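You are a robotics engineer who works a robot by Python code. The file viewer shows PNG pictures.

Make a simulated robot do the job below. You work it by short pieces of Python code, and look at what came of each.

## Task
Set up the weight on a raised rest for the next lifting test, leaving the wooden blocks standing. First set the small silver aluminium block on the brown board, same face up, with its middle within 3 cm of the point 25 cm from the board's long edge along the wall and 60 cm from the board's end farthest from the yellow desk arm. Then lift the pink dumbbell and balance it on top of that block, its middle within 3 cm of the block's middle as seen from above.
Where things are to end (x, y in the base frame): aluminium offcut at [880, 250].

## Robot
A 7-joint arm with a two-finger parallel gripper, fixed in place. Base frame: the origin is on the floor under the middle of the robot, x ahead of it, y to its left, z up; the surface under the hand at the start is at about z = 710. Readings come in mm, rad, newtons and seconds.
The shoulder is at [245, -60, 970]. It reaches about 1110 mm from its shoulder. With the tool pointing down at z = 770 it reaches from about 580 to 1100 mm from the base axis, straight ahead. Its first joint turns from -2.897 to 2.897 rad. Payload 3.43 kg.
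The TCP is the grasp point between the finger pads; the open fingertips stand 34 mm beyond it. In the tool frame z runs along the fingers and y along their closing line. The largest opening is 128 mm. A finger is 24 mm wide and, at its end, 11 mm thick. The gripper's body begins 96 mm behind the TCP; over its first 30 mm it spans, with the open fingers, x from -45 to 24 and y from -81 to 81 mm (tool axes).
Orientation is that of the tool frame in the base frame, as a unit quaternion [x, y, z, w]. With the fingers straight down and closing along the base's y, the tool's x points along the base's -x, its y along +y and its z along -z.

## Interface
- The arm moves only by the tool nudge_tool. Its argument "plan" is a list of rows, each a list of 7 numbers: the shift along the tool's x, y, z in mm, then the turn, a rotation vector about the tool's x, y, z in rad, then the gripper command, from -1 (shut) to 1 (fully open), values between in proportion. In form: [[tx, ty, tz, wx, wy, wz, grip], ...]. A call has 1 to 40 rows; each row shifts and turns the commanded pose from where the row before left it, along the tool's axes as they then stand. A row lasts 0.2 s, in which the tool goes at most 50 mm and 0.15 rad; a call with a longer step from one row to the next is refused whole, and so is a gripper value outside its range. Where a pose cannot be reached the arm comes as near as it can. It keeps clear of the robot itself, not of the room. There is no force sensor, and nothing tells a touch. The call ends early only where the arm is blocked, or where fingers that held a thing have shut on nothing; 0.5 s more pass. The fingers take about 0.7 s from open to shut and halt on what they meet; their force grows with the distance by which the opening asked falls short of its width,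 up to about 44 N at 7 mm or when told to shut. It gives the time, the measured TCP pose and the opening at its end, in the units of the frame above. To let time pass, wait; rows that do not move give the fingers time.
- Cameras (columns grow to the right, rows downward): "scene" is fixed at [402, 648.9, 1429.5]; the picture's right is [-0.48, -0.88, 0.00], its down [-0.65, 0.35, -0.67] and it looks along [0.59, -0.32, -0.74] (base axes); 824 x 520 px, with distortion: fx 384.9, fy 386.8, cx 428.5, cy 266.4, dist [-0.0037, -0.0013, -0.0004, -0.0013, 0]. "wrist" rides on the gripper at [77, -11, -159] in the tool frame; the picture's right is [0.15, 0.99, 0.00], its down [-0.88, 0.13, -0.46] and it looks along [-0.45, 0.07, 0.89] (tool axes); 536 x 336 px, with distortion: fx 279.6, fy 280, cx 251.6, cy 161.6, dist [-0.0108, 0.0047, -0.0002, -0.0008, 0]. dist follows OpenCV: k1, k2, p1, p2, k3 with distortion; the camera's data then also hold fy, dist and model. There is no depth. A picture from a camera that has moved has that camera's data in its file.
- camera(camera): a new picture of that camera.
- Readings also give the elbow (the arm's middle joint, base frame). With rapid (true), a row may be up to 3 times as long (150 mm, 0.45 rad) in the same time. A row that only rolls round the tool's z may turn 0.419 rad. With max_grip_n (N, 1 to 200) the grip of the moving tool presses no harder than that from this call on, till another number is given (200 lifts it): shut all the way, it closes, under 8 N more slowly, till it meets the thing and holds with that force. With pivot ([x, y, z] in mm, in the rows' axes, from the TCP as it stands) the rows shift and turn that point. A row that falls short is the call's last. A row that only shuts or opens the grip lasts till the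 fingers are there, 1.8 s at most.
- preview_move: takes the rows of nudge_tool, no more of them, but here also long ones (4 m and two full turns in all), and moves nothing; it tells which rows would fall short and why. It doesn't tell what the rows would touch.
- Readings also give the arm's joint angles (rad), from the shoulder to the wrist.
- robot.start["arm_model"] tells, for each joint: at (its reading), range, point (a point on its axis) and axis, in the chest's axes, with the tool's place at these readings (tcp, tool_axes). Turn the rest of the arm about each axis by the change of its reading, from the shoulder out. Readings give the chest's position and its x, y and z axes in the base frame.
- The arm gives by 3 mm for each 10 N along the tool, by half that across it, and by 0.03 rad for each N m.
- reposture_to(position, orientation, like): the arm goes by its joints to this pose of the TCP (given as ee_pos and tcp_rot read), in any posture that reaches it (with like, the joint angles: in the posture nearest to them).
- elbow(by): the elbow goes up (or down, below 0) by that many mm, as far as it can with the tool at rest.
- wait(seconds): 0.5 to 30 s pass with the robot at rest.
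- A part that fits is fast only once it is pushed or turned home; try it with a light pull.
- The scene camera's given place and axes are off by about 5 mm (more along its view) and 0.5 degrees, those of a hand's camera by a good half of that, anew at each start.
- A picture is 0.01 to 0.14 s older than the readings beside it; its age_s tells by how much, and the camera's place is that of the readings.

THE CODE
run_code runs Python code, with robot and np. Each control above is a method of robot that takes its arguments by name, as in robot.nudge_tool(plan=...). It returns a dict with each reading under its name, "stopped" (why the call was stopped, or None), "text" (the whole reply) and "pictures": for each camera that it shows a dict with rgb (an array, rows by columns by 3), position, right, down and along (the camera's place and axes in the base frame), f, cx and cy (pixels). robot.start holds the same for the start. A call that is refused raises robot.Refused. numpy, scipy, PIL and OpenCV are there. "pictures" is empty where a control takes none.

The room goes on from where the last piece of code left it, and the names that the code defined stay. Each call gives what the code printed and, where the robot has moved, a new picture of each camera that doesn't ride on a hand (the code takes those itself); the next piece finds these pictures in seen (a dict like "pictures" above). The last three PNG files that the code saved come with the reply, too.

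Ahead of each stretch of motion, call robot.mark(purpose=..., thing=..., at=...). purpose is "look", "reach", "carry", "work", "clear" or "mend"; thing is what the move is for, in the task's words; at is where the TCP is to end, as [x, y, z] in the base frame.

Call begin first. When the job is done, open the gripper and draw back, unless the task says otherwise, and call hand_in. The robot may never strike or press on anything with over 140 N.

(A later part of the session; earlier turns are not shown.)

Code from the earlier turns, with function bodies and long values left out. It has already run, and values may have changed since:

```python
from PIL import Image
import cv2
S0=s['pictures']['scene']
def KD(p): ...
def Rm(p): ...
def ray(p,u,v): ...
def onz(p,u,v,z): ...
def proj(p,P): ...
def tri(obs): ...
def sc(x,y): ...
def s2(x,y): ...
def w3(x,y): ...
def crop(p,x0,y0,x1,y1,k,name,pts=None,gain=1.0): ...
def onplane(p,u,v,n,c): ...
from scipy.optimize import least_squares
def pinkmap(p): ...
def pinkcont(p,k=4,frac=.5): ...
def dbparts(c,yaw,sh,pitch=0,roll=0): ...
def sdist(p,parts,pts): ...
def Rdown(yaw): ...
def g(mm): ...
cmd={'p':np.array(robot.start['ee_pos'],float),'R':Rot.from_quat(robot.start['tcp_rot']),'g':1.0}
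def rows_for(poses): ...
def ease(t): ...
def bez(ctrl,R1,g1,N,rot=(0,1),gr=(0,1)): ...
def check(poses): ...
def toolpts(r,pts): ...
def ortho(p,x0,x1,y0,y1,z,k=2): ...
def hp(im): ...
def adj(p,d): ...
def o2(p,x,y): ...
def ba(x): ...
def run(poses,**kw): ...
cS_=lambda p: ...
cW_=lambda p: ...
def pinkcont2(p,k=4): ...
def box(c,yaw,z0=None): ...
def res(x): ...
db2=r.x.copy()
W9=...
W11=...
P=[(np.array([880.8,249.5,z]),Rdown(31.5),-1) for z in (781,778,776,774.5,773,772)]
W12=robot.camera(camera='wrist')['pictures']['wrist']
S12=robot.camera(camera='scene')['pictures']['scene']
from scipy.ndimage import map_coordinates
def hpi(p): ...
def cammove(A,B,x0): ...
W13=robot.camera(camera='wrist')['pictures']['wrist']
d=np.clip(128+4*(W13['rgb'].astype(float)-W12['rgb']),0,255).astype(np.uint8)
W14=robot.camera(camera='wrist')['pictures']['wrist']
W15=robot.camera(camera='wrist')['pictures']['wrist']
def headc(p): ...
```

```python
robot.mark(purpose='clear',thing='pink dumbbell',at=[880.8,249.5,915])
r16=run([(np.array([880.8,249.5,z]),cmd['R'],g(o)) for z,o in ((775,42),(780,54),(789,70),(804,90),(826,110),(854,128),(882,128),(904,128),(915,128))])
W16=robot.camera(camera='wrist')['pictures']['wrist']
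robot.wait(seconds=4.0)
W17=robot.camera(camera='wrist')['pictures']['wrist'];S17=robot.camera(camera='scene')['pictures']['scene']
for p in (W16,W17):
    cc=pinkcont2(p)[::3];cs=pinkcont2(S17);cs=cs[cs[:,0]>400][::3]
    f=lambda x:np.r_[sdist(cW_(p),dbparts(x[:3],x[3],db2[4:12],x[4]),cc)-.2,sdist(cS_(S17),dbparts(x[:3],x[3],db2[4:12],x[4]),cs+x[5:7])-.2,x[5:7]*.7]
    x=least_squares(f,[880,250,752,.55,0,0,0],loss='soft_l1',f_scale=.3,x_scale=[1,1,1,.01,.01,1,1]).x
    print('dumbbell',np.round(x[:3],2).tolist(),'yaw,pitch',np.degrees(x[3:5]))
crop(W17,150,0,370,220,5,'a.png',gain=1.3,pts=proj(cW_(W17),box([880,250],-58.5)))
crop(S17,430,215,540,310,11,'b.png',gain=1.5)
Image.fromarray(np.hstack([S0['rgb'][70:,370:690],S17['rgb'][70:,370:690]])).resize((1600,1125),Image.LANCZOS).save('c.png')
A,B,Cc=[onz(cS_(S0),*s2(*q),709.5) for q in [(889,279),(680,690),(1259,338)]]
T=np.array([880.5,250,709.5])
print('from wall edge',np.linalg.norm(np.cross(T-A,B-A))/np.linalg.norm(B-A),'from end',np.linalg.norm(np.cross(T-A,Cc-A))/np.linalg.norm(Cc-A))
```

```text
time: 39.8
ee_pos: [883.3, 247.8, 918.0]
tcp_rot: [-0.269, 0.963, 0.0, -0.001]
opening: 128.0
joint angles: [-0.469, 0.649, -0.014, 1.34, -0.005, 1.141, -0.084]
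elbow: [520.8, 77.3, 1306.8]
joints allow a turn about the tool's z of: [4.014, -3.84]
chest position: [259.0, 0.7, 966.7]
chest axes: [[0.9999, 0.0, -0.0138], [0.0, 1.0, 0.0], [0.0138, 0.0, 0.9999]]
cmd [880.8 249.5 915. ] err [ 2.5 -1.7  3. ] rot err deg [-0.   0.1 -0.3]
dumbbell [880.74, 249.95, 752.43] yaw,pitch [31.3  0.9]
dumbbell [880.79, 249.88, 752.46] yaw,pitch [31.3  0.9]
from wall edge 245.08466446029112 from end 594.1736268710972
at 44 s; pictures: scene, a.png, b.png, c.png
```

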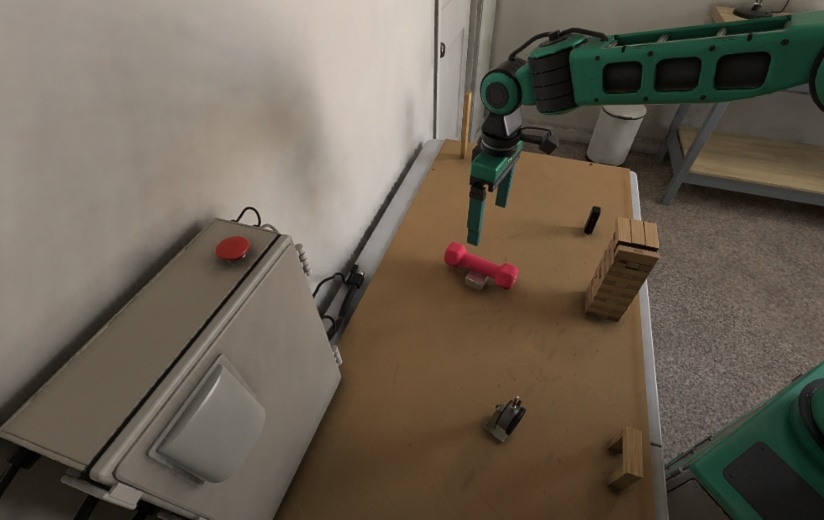

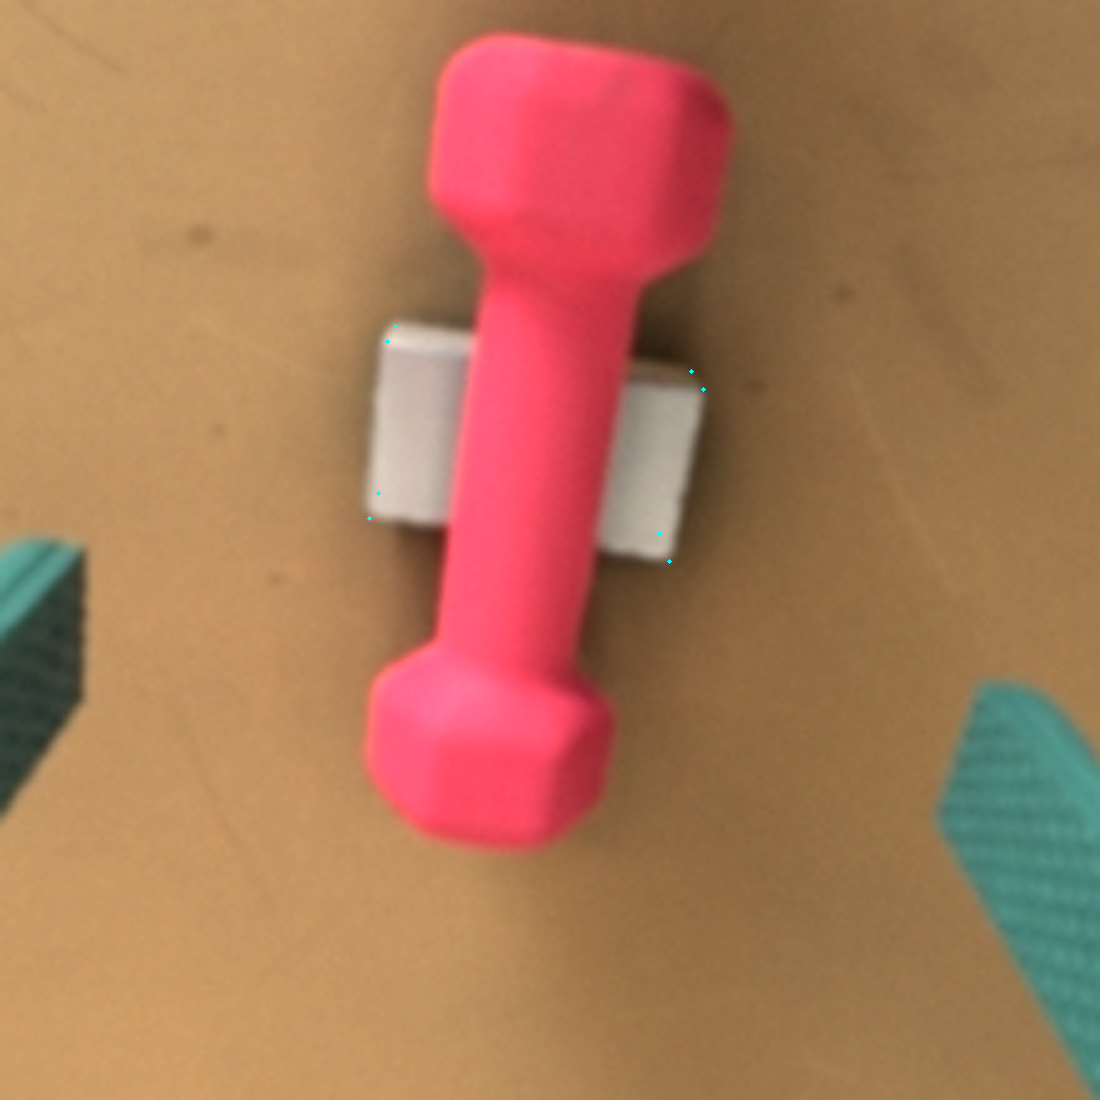

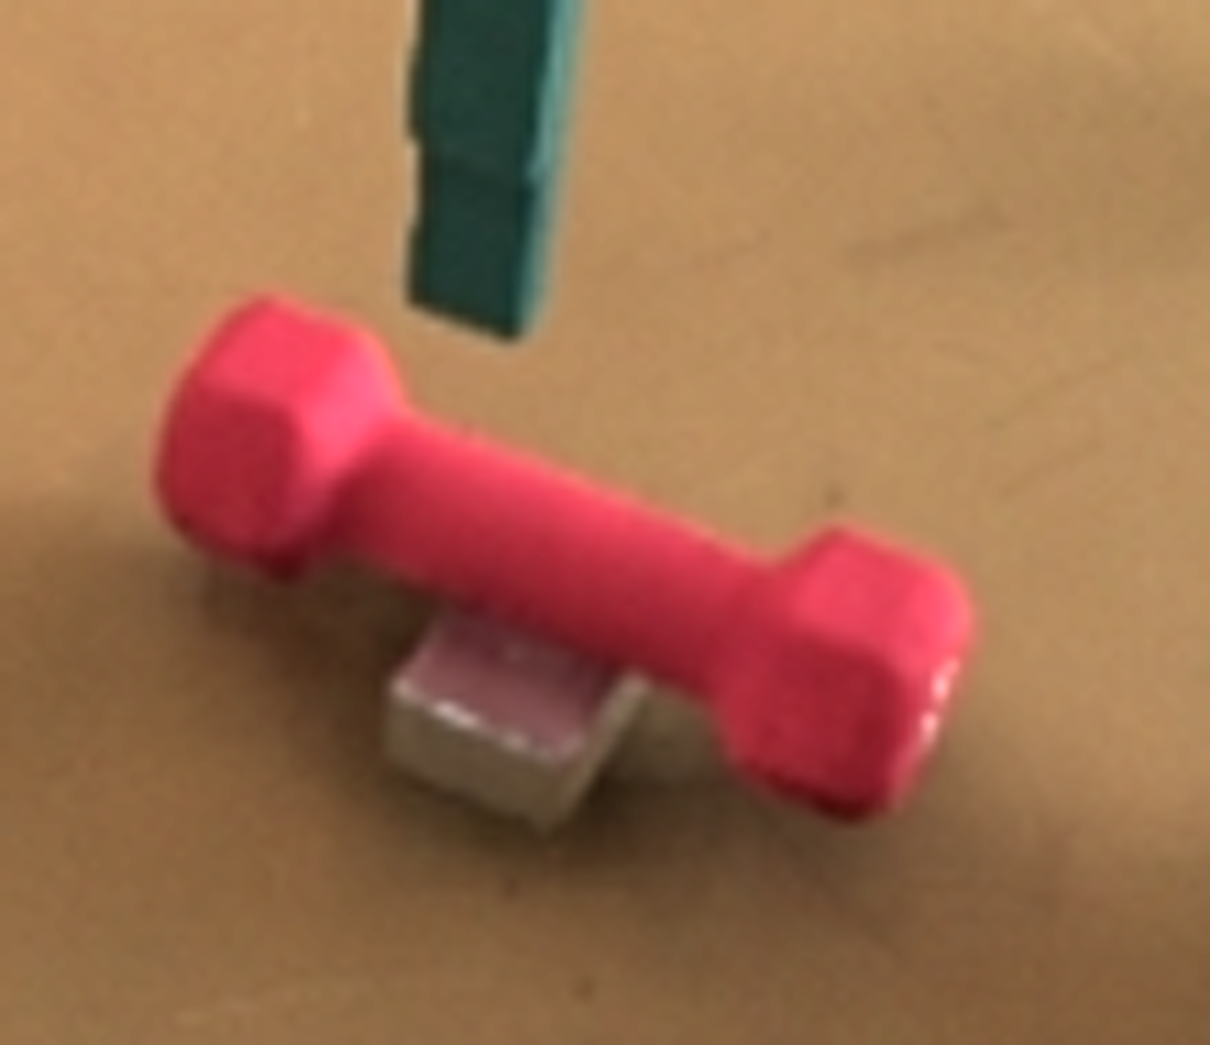

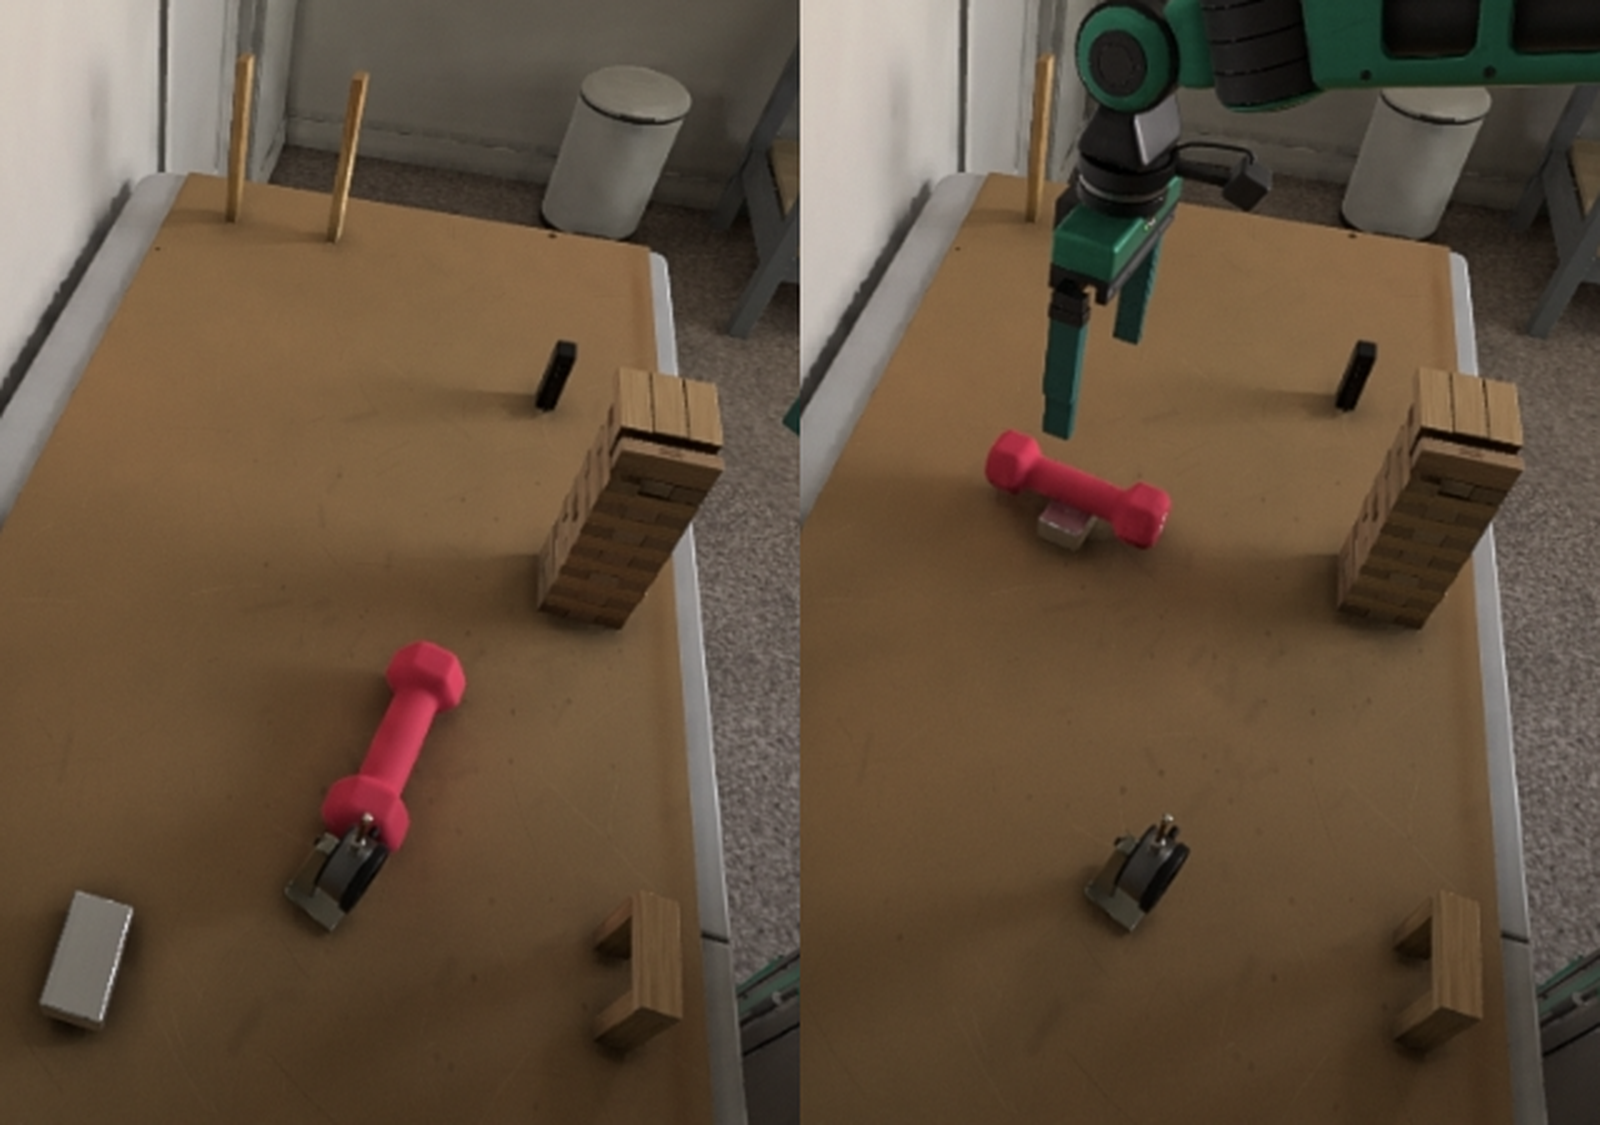

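Request:
hand_in()

```text
Handed in.
```

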